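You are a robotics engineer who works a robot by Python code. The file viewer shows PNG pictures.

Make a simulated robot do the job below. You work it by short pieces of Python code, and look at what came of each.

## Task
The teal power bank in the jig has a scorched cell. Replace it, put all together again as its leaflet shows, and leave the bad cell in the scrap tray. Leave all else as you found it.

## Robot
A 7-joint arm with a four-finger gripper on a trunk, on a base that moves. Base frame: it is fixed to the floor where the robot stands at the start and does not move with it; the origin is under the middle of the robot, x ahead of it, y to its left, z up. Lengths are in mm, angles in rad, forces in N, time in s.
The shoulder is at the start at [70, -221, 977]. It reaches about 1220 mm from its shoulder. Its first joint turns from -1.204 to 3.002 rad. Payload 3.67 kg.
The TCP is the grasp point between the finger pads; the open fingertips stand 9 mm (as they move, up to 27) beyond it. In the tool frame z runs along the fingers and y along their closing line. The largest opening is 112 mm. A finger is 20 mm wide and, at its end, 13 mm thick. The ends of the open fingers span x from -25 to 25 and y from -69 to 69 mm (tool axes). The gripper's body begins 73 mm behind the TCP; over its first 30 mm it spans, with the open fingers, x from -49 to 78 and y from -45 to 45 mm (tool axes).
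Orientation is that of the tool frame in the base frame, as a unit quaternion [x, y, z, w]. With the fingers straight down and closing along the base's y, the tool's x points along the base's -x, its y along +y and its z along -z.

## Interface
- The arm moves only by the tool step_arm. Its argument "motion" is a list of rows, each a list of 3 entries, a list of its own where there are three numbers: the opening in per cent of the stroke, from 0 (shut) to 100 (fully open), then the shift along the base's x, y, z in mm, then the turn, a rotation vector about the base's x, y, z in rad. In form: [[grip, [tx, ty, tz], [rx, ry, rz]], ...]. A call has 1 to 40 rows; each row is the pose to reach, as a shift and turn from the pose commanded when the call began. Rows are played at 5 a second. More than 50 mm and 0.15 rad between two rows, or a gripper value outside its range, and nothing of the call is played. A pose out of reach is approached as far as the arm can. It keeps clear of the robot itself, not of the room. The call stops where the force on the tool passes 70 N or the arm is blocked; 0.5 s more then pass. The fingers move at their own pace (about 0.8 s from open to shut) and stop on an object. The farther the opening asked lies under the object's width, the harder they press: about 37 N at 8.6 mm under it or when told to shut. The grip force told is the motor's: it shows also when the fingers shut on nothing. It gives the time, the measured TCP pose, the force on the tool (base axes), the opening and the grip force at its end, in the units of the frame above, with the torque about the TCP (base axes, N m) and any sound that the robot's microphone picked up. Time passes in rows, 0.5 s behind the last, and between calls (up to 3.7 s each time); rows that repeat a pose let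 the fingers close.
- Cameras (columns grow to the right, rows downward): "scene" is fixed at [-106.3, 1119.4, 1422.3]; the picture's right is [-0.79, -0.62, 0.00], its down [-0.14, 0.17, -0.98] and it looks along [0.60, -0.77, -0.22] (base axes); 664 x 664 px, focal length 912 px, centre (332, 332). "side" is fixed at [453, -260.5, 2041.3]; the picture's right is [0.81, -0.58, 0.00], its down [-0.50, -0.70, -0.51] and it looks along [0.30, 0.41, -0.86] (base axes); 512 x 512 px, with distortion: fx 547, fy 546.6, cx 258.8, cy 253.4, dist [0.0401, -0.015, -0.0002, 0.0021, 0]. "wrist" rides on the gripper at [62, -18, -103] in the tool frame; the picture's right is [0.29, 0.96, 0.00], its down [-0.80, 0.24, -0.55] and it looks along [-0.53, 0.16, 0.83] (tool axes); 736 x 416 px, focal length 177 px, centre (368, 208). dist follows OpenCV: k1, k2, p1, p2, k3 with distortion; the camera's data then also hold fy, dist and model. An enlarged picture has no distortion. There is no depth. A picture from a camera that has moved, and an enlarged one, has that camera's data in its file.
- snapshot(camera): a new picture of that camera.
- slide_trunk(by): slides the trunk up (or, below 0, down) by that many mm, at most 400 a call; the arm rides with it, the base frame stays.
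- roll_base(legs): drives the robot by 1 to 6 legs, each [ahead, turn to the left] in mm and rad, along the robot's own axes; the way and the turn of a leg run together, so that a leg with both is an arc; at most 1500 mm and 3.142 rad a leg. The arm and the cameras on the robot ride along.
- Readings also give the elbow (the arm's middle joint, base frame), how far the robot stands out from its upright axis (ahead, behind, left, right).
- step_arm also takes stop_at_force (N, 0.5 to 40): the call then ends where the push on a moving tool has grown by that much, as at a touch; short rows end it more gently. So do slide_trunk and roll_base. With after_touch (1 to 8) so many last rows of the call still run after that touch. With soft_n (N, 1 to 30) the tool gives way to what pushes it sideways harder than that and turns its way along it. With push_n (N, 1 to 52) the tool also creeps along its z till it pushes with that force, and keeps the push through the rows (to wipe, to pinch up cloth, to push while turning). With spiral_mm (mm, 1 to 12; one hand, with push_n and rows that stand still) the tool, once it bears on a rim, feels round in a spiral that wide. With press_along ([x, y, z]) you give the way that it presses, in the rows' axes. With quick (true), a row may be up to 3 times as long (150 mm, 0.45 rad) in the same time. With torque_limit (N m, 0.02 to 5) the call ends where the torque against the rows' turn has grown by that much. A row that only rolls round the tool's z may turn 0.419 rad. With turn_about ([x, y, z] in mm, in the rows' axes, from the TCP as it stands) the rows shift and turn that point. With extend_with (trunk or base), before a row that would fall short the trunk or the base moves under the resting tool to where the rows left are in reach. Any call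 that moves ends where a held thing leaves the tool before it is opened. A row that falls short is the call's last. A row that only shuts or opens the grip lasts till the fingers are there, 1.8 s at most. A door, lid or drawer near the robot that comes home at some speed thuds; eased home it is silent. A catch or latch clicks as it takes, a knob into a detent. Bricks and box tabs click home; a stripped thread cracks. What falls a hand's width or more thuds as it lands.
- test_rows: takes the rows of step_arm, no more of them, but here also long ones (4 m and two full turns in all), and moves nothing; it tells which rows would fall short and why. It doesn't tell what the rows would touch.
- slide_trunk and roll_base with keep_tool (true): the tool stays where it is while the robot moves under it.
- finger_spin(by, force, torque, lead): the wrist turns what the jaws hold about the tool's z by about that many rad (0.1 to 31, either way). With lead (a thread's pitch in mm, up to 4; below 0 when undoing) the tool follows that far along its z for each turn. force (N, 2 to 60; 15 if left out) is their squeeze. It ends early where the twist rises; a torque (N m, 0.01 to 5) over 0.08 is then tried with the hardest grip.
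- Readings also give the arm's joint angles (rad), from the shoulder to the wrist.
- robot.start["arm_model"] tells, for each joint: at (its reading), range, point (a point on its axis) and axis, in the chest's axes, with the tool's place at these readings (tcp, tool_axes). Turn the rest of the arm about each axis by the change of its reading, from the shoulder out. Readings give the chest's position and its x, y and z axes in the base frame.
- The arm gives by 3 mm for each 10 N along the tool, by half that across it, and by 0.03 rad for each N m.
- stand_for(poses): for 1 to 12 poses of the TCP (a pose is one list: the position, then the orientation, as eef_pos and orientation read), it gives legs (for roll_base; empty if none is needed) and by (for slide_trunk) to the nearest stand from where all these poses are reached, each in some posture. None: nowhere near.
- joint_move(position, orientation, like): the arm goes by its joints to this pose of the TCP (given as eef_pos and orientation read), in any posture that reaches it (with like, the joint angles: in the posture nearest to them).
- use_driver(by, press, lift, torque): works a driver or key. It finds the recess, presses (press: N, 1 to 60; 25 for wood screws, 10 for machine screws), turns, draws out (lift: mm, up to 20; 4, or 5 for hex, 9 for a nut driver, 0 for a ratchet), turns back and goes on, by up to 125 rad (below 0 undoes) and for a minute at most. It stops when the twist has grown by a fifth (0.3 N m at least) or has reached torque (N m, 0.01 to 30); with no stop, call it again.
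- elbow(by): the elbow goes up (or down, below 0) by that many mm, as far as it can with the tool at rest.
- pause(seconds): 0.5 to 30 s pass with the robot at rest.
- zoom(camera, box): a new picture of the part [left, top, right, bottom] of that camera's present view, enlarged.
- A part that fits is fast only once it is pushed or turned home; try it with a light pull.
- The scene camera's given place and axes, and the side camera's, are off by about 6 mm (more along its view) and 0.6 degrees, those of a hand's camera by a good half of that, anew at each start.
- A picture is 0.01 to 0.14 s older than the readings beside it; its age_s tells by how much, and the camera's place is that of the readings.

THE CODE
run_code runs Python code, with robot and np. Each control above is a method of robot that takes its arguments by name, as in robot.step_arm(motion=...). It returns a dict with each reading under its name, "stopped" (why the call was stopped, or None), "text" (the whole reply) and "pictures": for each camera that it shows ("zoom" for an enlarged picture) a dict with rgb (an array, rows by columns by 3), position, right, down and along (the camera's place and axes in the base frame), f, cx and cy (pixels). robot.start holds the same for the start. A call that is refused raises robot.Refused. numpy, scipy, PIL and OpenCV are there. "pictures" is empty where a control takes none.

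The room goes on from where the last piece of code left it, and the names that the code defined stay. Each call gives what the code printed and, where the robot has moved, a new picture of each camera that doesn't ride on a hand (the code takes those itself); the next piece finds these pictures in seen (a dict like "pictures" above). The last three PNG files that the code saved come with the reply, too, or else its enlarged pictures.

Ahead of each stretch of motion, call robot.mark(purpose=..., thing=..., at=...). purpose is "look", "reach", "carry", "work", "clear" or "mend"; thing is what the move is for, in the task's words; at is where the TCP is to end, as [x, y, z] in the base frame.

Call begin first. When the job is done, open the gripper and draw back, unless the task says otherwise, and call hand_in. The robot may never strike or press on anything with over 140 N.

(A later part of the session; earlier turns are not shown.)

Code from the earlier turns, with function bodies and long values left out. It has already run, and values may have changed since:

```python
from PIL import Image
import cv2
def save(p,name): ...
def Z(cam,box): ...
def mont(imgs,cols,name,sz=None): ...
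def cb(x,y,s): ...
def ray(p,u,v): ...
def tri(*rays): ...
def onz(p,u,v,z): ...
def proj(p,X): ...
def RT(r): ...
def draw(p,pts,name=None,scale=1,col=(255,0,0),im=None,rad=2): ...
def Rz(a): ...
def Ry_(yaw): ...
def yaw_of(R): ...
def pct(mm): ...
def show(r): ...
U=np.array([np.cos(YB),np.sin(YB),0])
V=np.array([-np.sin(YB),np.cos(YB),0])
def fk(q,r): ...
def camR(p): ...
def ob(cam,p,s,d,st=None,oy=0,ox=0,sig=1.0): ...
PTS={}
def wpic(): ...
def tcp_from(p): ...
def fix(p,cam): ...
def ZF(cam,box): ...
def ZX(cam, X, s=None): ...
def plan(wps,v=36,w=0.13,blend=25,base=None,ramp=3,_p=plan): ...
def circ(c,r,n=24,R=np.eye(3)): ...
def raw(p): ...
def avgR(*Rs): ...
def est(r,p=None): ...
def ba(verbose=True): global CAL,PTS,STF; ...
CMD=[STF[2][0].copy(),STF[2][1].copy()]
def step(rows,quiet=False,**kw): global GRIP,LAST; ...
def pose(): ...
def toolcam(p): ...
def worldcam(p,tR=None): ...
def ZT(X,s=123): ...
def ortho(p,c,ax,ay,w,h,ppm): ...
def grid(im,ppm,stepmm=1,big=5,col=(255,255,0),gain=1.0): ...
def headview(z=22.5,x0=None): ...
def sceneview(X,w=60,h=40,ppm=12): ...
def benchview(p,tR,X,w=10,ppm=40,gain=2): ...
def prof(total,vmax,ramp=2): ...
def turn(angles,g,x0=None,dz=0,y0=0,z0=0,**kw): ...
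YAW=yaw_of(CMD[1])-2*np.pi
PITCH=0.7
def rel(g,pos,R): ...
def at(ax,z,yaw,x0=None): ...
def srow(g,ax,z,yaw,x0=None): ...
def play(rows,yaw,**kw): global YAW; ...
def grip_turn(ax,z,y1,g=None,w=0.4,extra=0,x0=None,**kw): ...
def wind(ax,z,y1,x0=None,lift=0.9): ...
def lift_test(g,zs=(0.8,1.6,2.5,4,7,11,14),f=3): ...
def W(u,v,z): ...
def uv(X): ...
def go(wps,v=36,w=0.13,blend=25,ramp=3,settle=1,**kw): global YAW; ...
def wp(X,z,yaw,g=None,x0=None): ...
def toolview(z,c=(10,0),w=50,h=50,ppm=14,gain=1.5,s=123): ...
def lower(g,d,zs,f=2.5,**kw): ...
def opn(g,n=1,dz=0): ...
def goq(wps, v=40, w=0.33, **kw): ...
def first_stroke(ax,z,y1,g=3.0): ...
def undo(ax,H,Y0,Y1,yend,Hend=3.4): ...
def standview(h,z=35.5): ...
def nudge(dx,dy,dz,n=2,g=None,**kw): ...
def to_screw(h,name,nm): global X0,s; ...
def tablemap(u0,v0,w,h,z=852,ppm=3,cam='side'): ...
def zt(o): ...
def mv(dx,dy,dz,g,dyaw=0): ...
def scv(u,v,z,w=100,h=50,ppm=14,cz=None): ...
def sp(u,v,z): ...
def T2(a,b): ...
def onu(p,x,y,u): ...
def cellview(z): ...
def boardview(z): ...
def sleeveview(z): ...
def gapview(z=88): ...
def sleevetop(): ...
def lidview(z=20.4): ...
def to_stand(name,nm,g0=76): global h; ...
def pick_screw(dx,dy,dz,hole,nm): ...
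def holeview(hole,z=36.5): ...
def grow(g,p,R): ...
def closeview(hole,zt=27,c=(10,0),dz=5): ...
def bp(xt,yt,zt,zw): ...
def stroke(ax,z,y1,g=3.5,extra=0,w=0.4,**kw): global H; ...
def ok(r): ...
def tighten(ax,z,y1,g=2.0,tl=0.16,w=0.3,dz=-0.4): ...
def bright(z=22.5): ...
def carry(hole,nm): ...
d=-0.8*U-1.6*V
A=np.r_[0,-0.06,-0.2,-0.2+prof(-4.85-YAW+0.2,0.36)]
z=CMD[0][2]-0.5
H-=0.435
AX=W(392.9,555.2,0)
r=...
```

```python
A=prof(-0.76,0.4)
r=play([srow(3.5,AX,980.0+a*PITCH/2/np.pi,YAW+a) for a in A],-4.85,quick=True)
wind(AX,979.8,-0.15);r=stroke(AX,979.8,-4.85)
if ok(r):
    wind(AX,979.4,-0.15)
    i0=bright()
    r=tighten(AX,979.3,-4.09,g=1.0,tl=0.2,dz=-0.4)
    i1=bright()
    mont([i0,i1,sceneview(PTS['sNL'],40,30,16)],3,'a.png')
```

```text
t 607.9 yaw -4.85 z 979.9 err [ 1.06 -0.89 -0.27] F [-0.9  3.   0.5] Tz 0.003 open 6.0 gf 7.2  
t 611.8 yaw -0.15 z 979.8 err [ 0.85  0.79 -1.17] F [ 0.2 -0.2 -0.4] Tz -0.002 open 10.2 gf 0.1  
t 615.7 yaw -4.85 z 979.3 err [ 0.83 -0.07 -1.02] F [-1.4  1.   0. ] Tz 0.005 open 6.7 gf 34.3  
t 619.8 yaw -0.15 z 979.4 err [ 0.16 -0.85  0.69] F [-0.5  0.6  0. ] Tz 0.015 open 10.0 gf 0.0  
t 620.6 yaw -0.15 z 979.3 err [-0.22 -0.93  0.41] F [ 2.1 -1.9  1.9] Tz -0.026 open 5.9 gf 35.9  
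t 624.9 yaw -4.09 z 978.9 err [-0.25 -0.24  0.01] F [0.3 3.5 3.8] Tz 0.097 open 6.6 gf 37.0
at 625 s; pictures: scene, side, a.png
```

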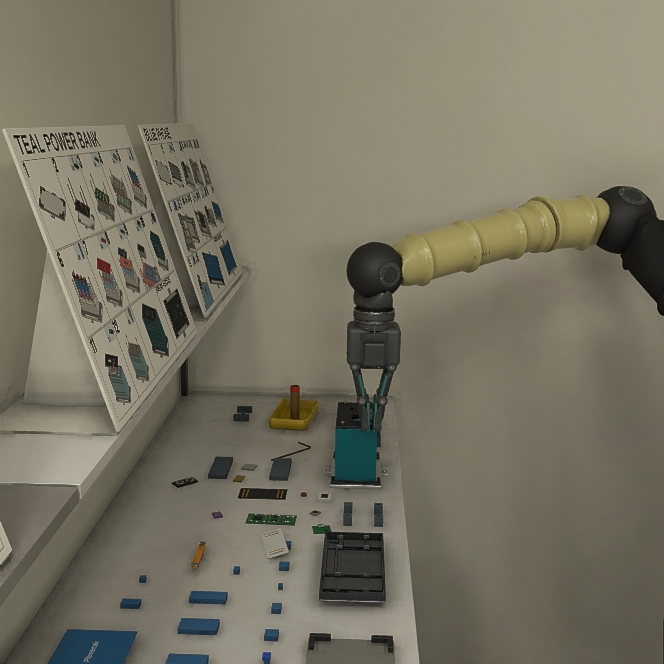

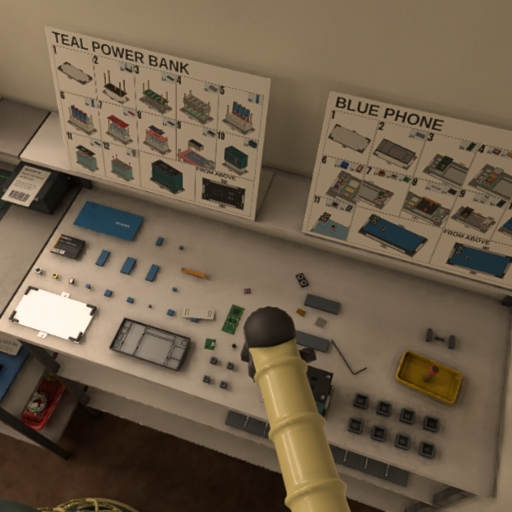

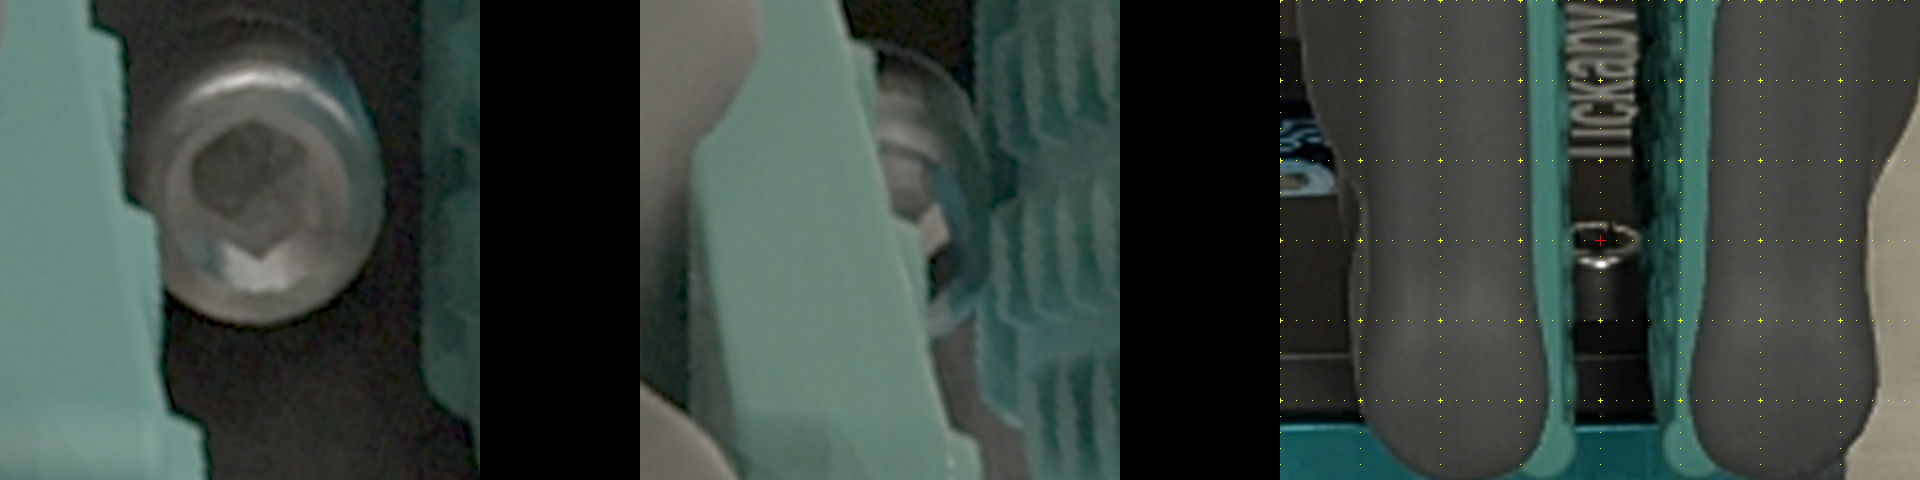

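```python
a=robot.zoom(camera='side',box=[60,125,170,235])['pictures']['zoom']['rgb']
b=robot.zoom(camera='side',box=[150,120,260,230])['pictures']['zoom']['rgb']
c=robot.zoom(camera='scene',box=[85,310,205,430])['pictures']['zoom']['rgb']
f=lambda x:np.clip(x*1.4,0,255).astype(np.uint8)
mont([f(a),f(b)],2,'a.png',sz=900);mont([f(c)],1,'b.png',sz=1000)
```

```text
at 625 s; pictures: a.png, b.png
```

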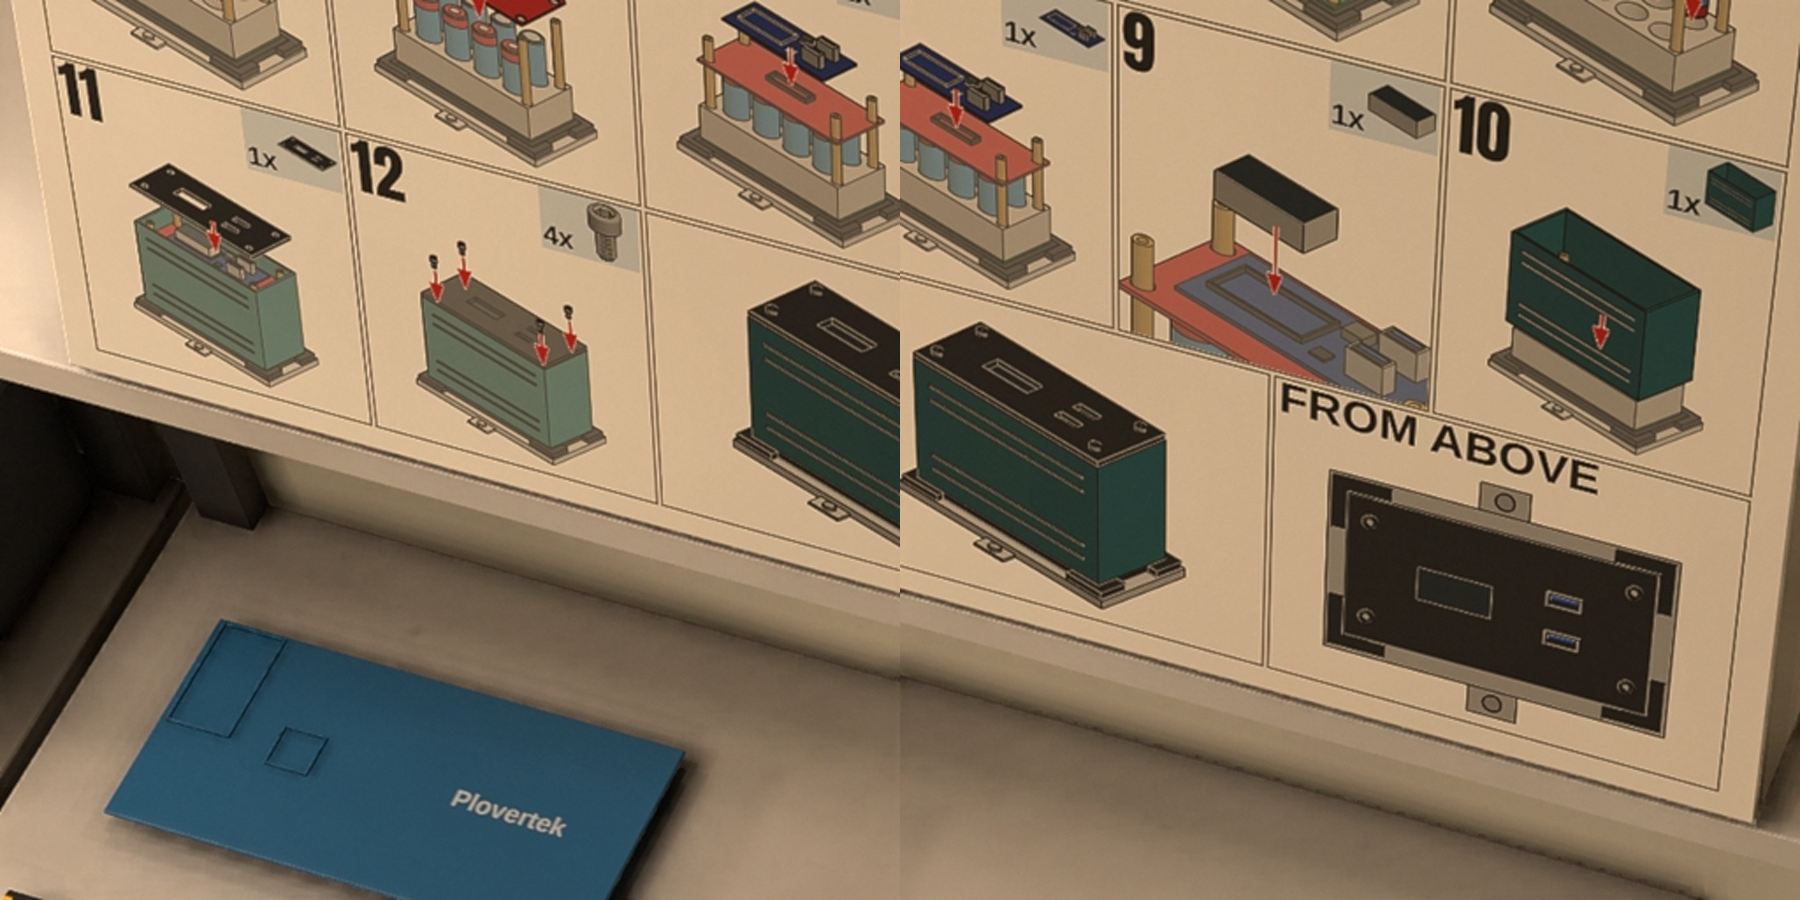

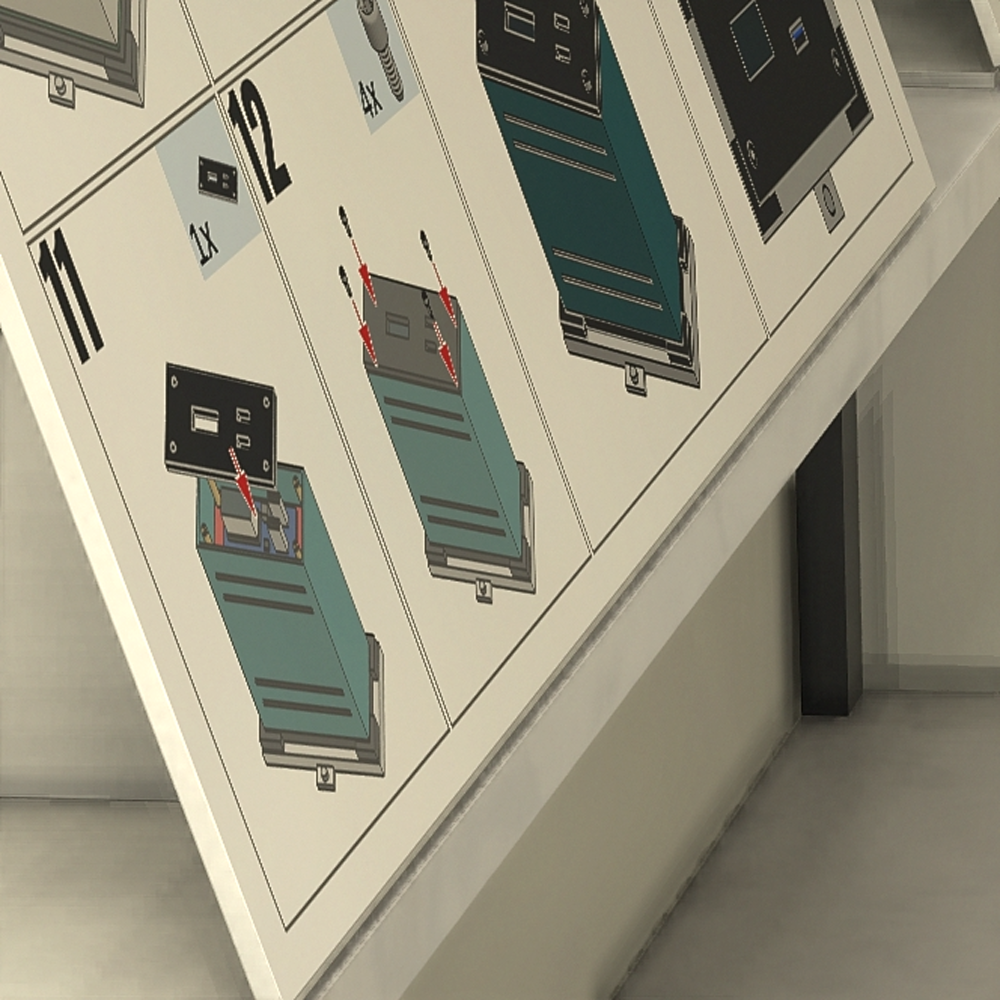

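```python
XE=W(300,450,0)
robot.mark(purpose='clear',thing='power bank',at=at(XE,1080,YAW)[0].tolist())
play([mv(0,0,0.3,14),mv(0,0,1.3,14)],YAW)
r=go([wp(AX,1030,YAW,40),wp(XE,1080,YAW,112)],blend=20,settle=2)
Image.fromarray(tablemap(445,578,160,110,952.1,8)).save('a.png')
mont([ZF('scene',cb(356,445,111)),ZF('side',cb(298,385,90))],2,'b.png')
mont([sceneview(PTS[k],24,20,18) for k in ('sFL','sFR','sNL','sNR')],4,'c.png')
```

```text
t 626.2 yaw -4.09 z 980.2 err [-0.33 -0.62 -0.61] F [0.  0.7 0.4] Tz -0.004 open 14.2 gf 0.0  
t 628.6 yaw -4.09 z 1080.0 err [-0.27 -0.59 -1.96] F [ 0.6 -0.7 -0.3] Tz 0.009 open 111.7 gf 0.0
at 629 s; pictures: scene, side, a.png, b.png, c.png
```

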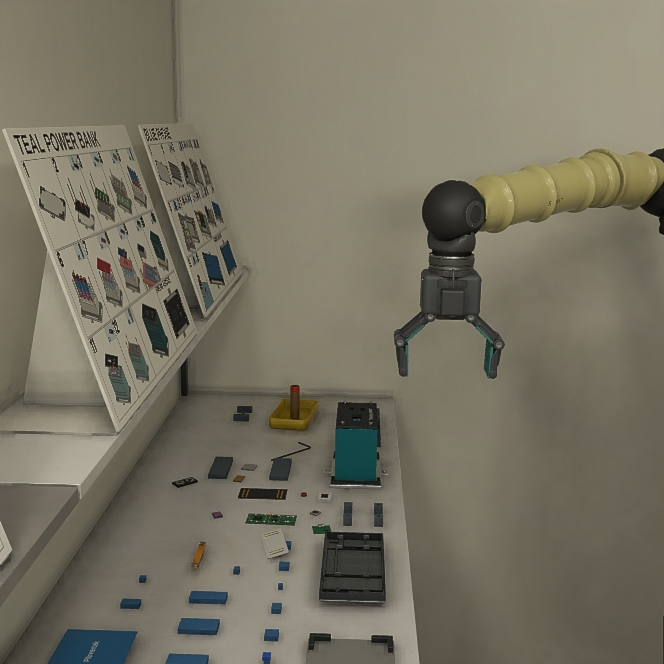

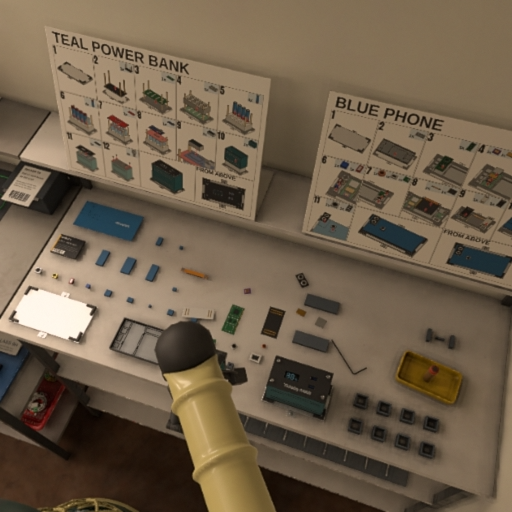

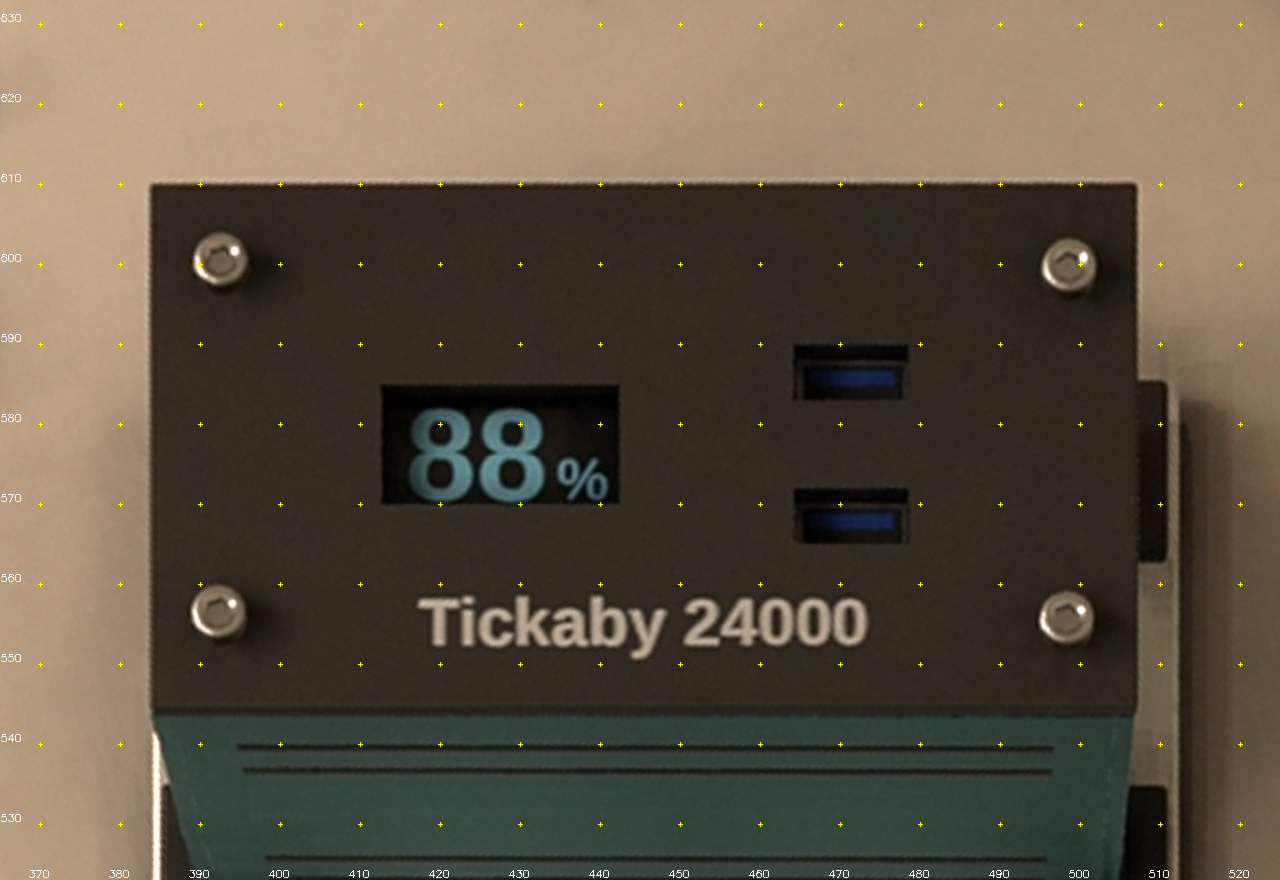

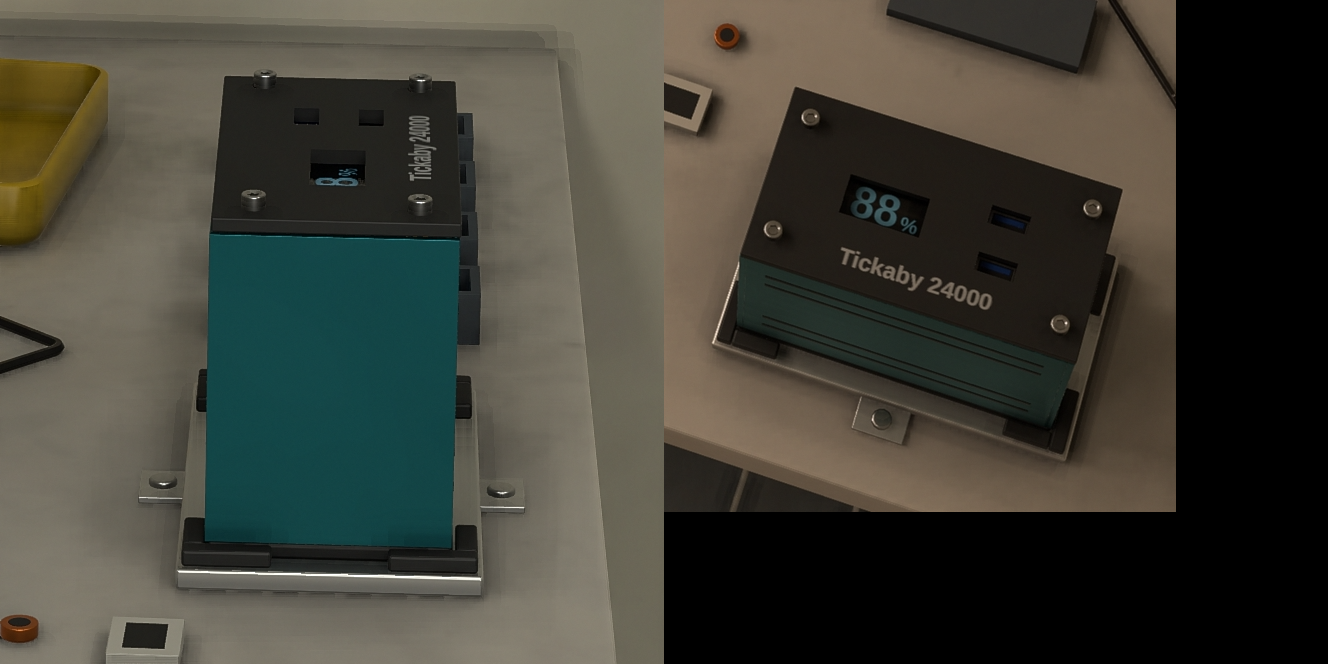

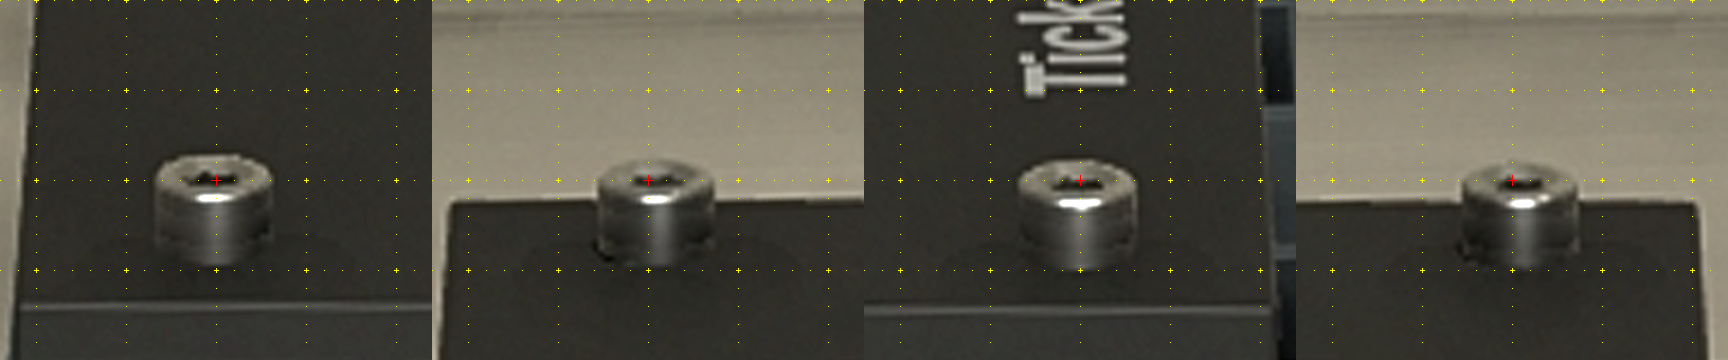

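```python
S=robot.start['pictures']
n1=robot.snapshot(camera='side')['pictures']['side']['rgb'];n2=robot.snapshot(camera='scene')['pictures']['scene']['rgb']
up=lambda x,k:cv2.resize(np.ascontiguousarray(x),None,fx=k,fy=k,interpolation=cv2.INTER_CUBIC)
g=lambda x:np.clip(x*1.35,0,255).astype(np.uint8)
mont([g(up(S['side']['rgb'][190:480],2)),g(up(n1[190:480],2))],1,'a.png')
mont([g(up(S['scene']['rgb'][360:,40:430],2.2)),g(up(n2[360:,40:430],2.2))],2,'b.png')
mont([ZF('scene',cb(294,410,70)),ZF('side',cb(430,378,80)),scv(385,578,862,90,30,8)],3,'c.png')
```

```text
at 629 s; pictures: a.png, b.png
```

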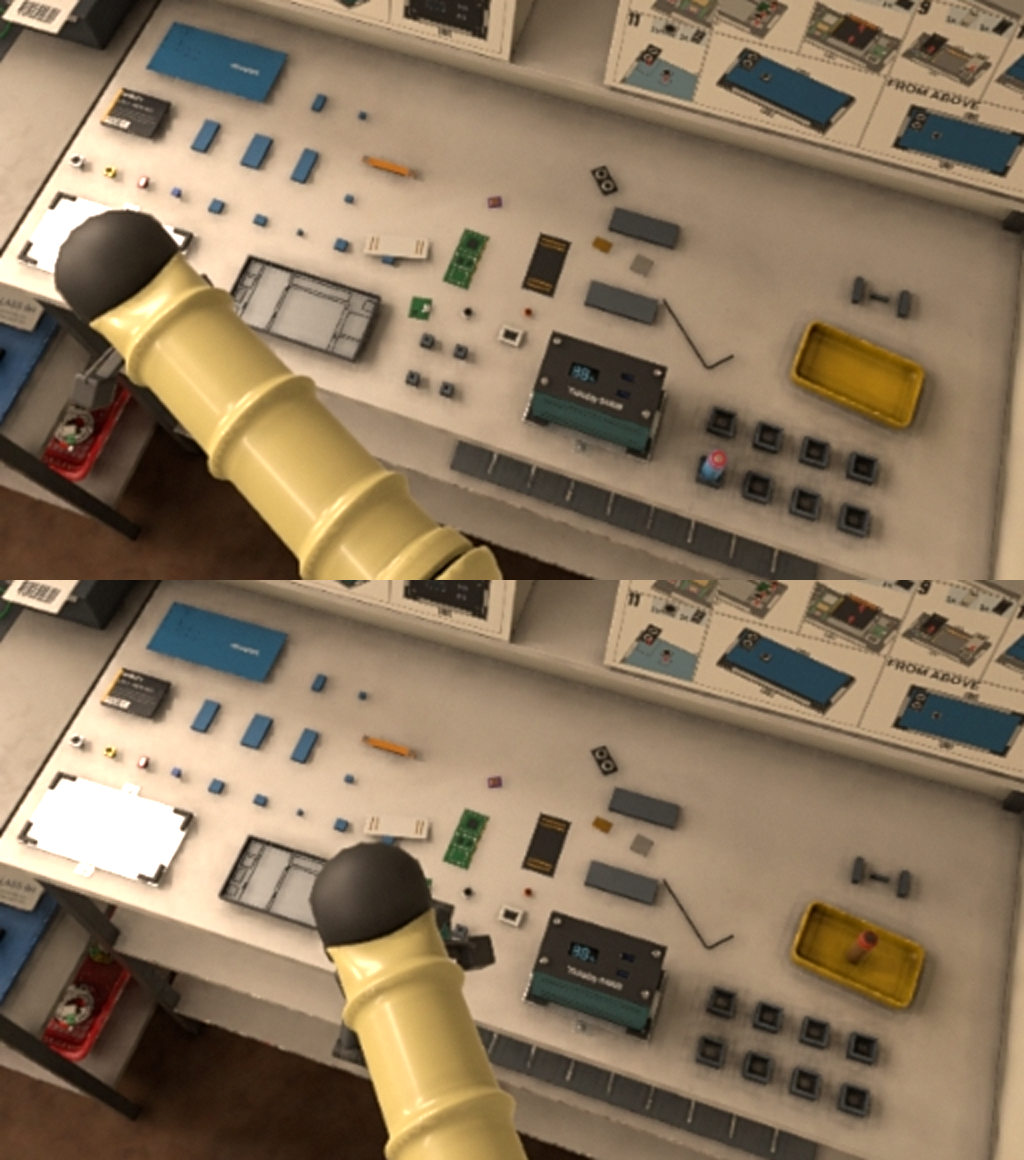

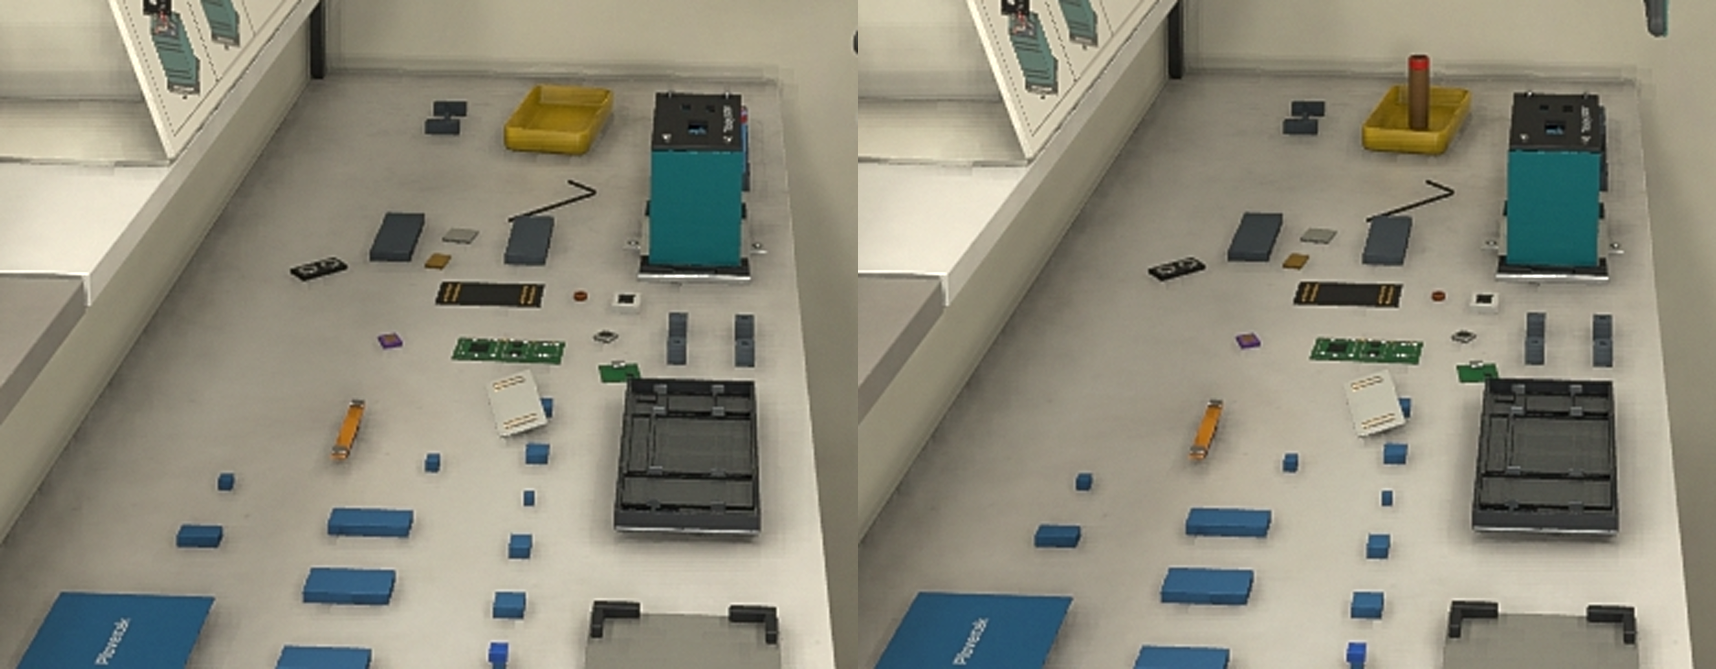

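Request:
hand_in()

```text
Handed in.
```

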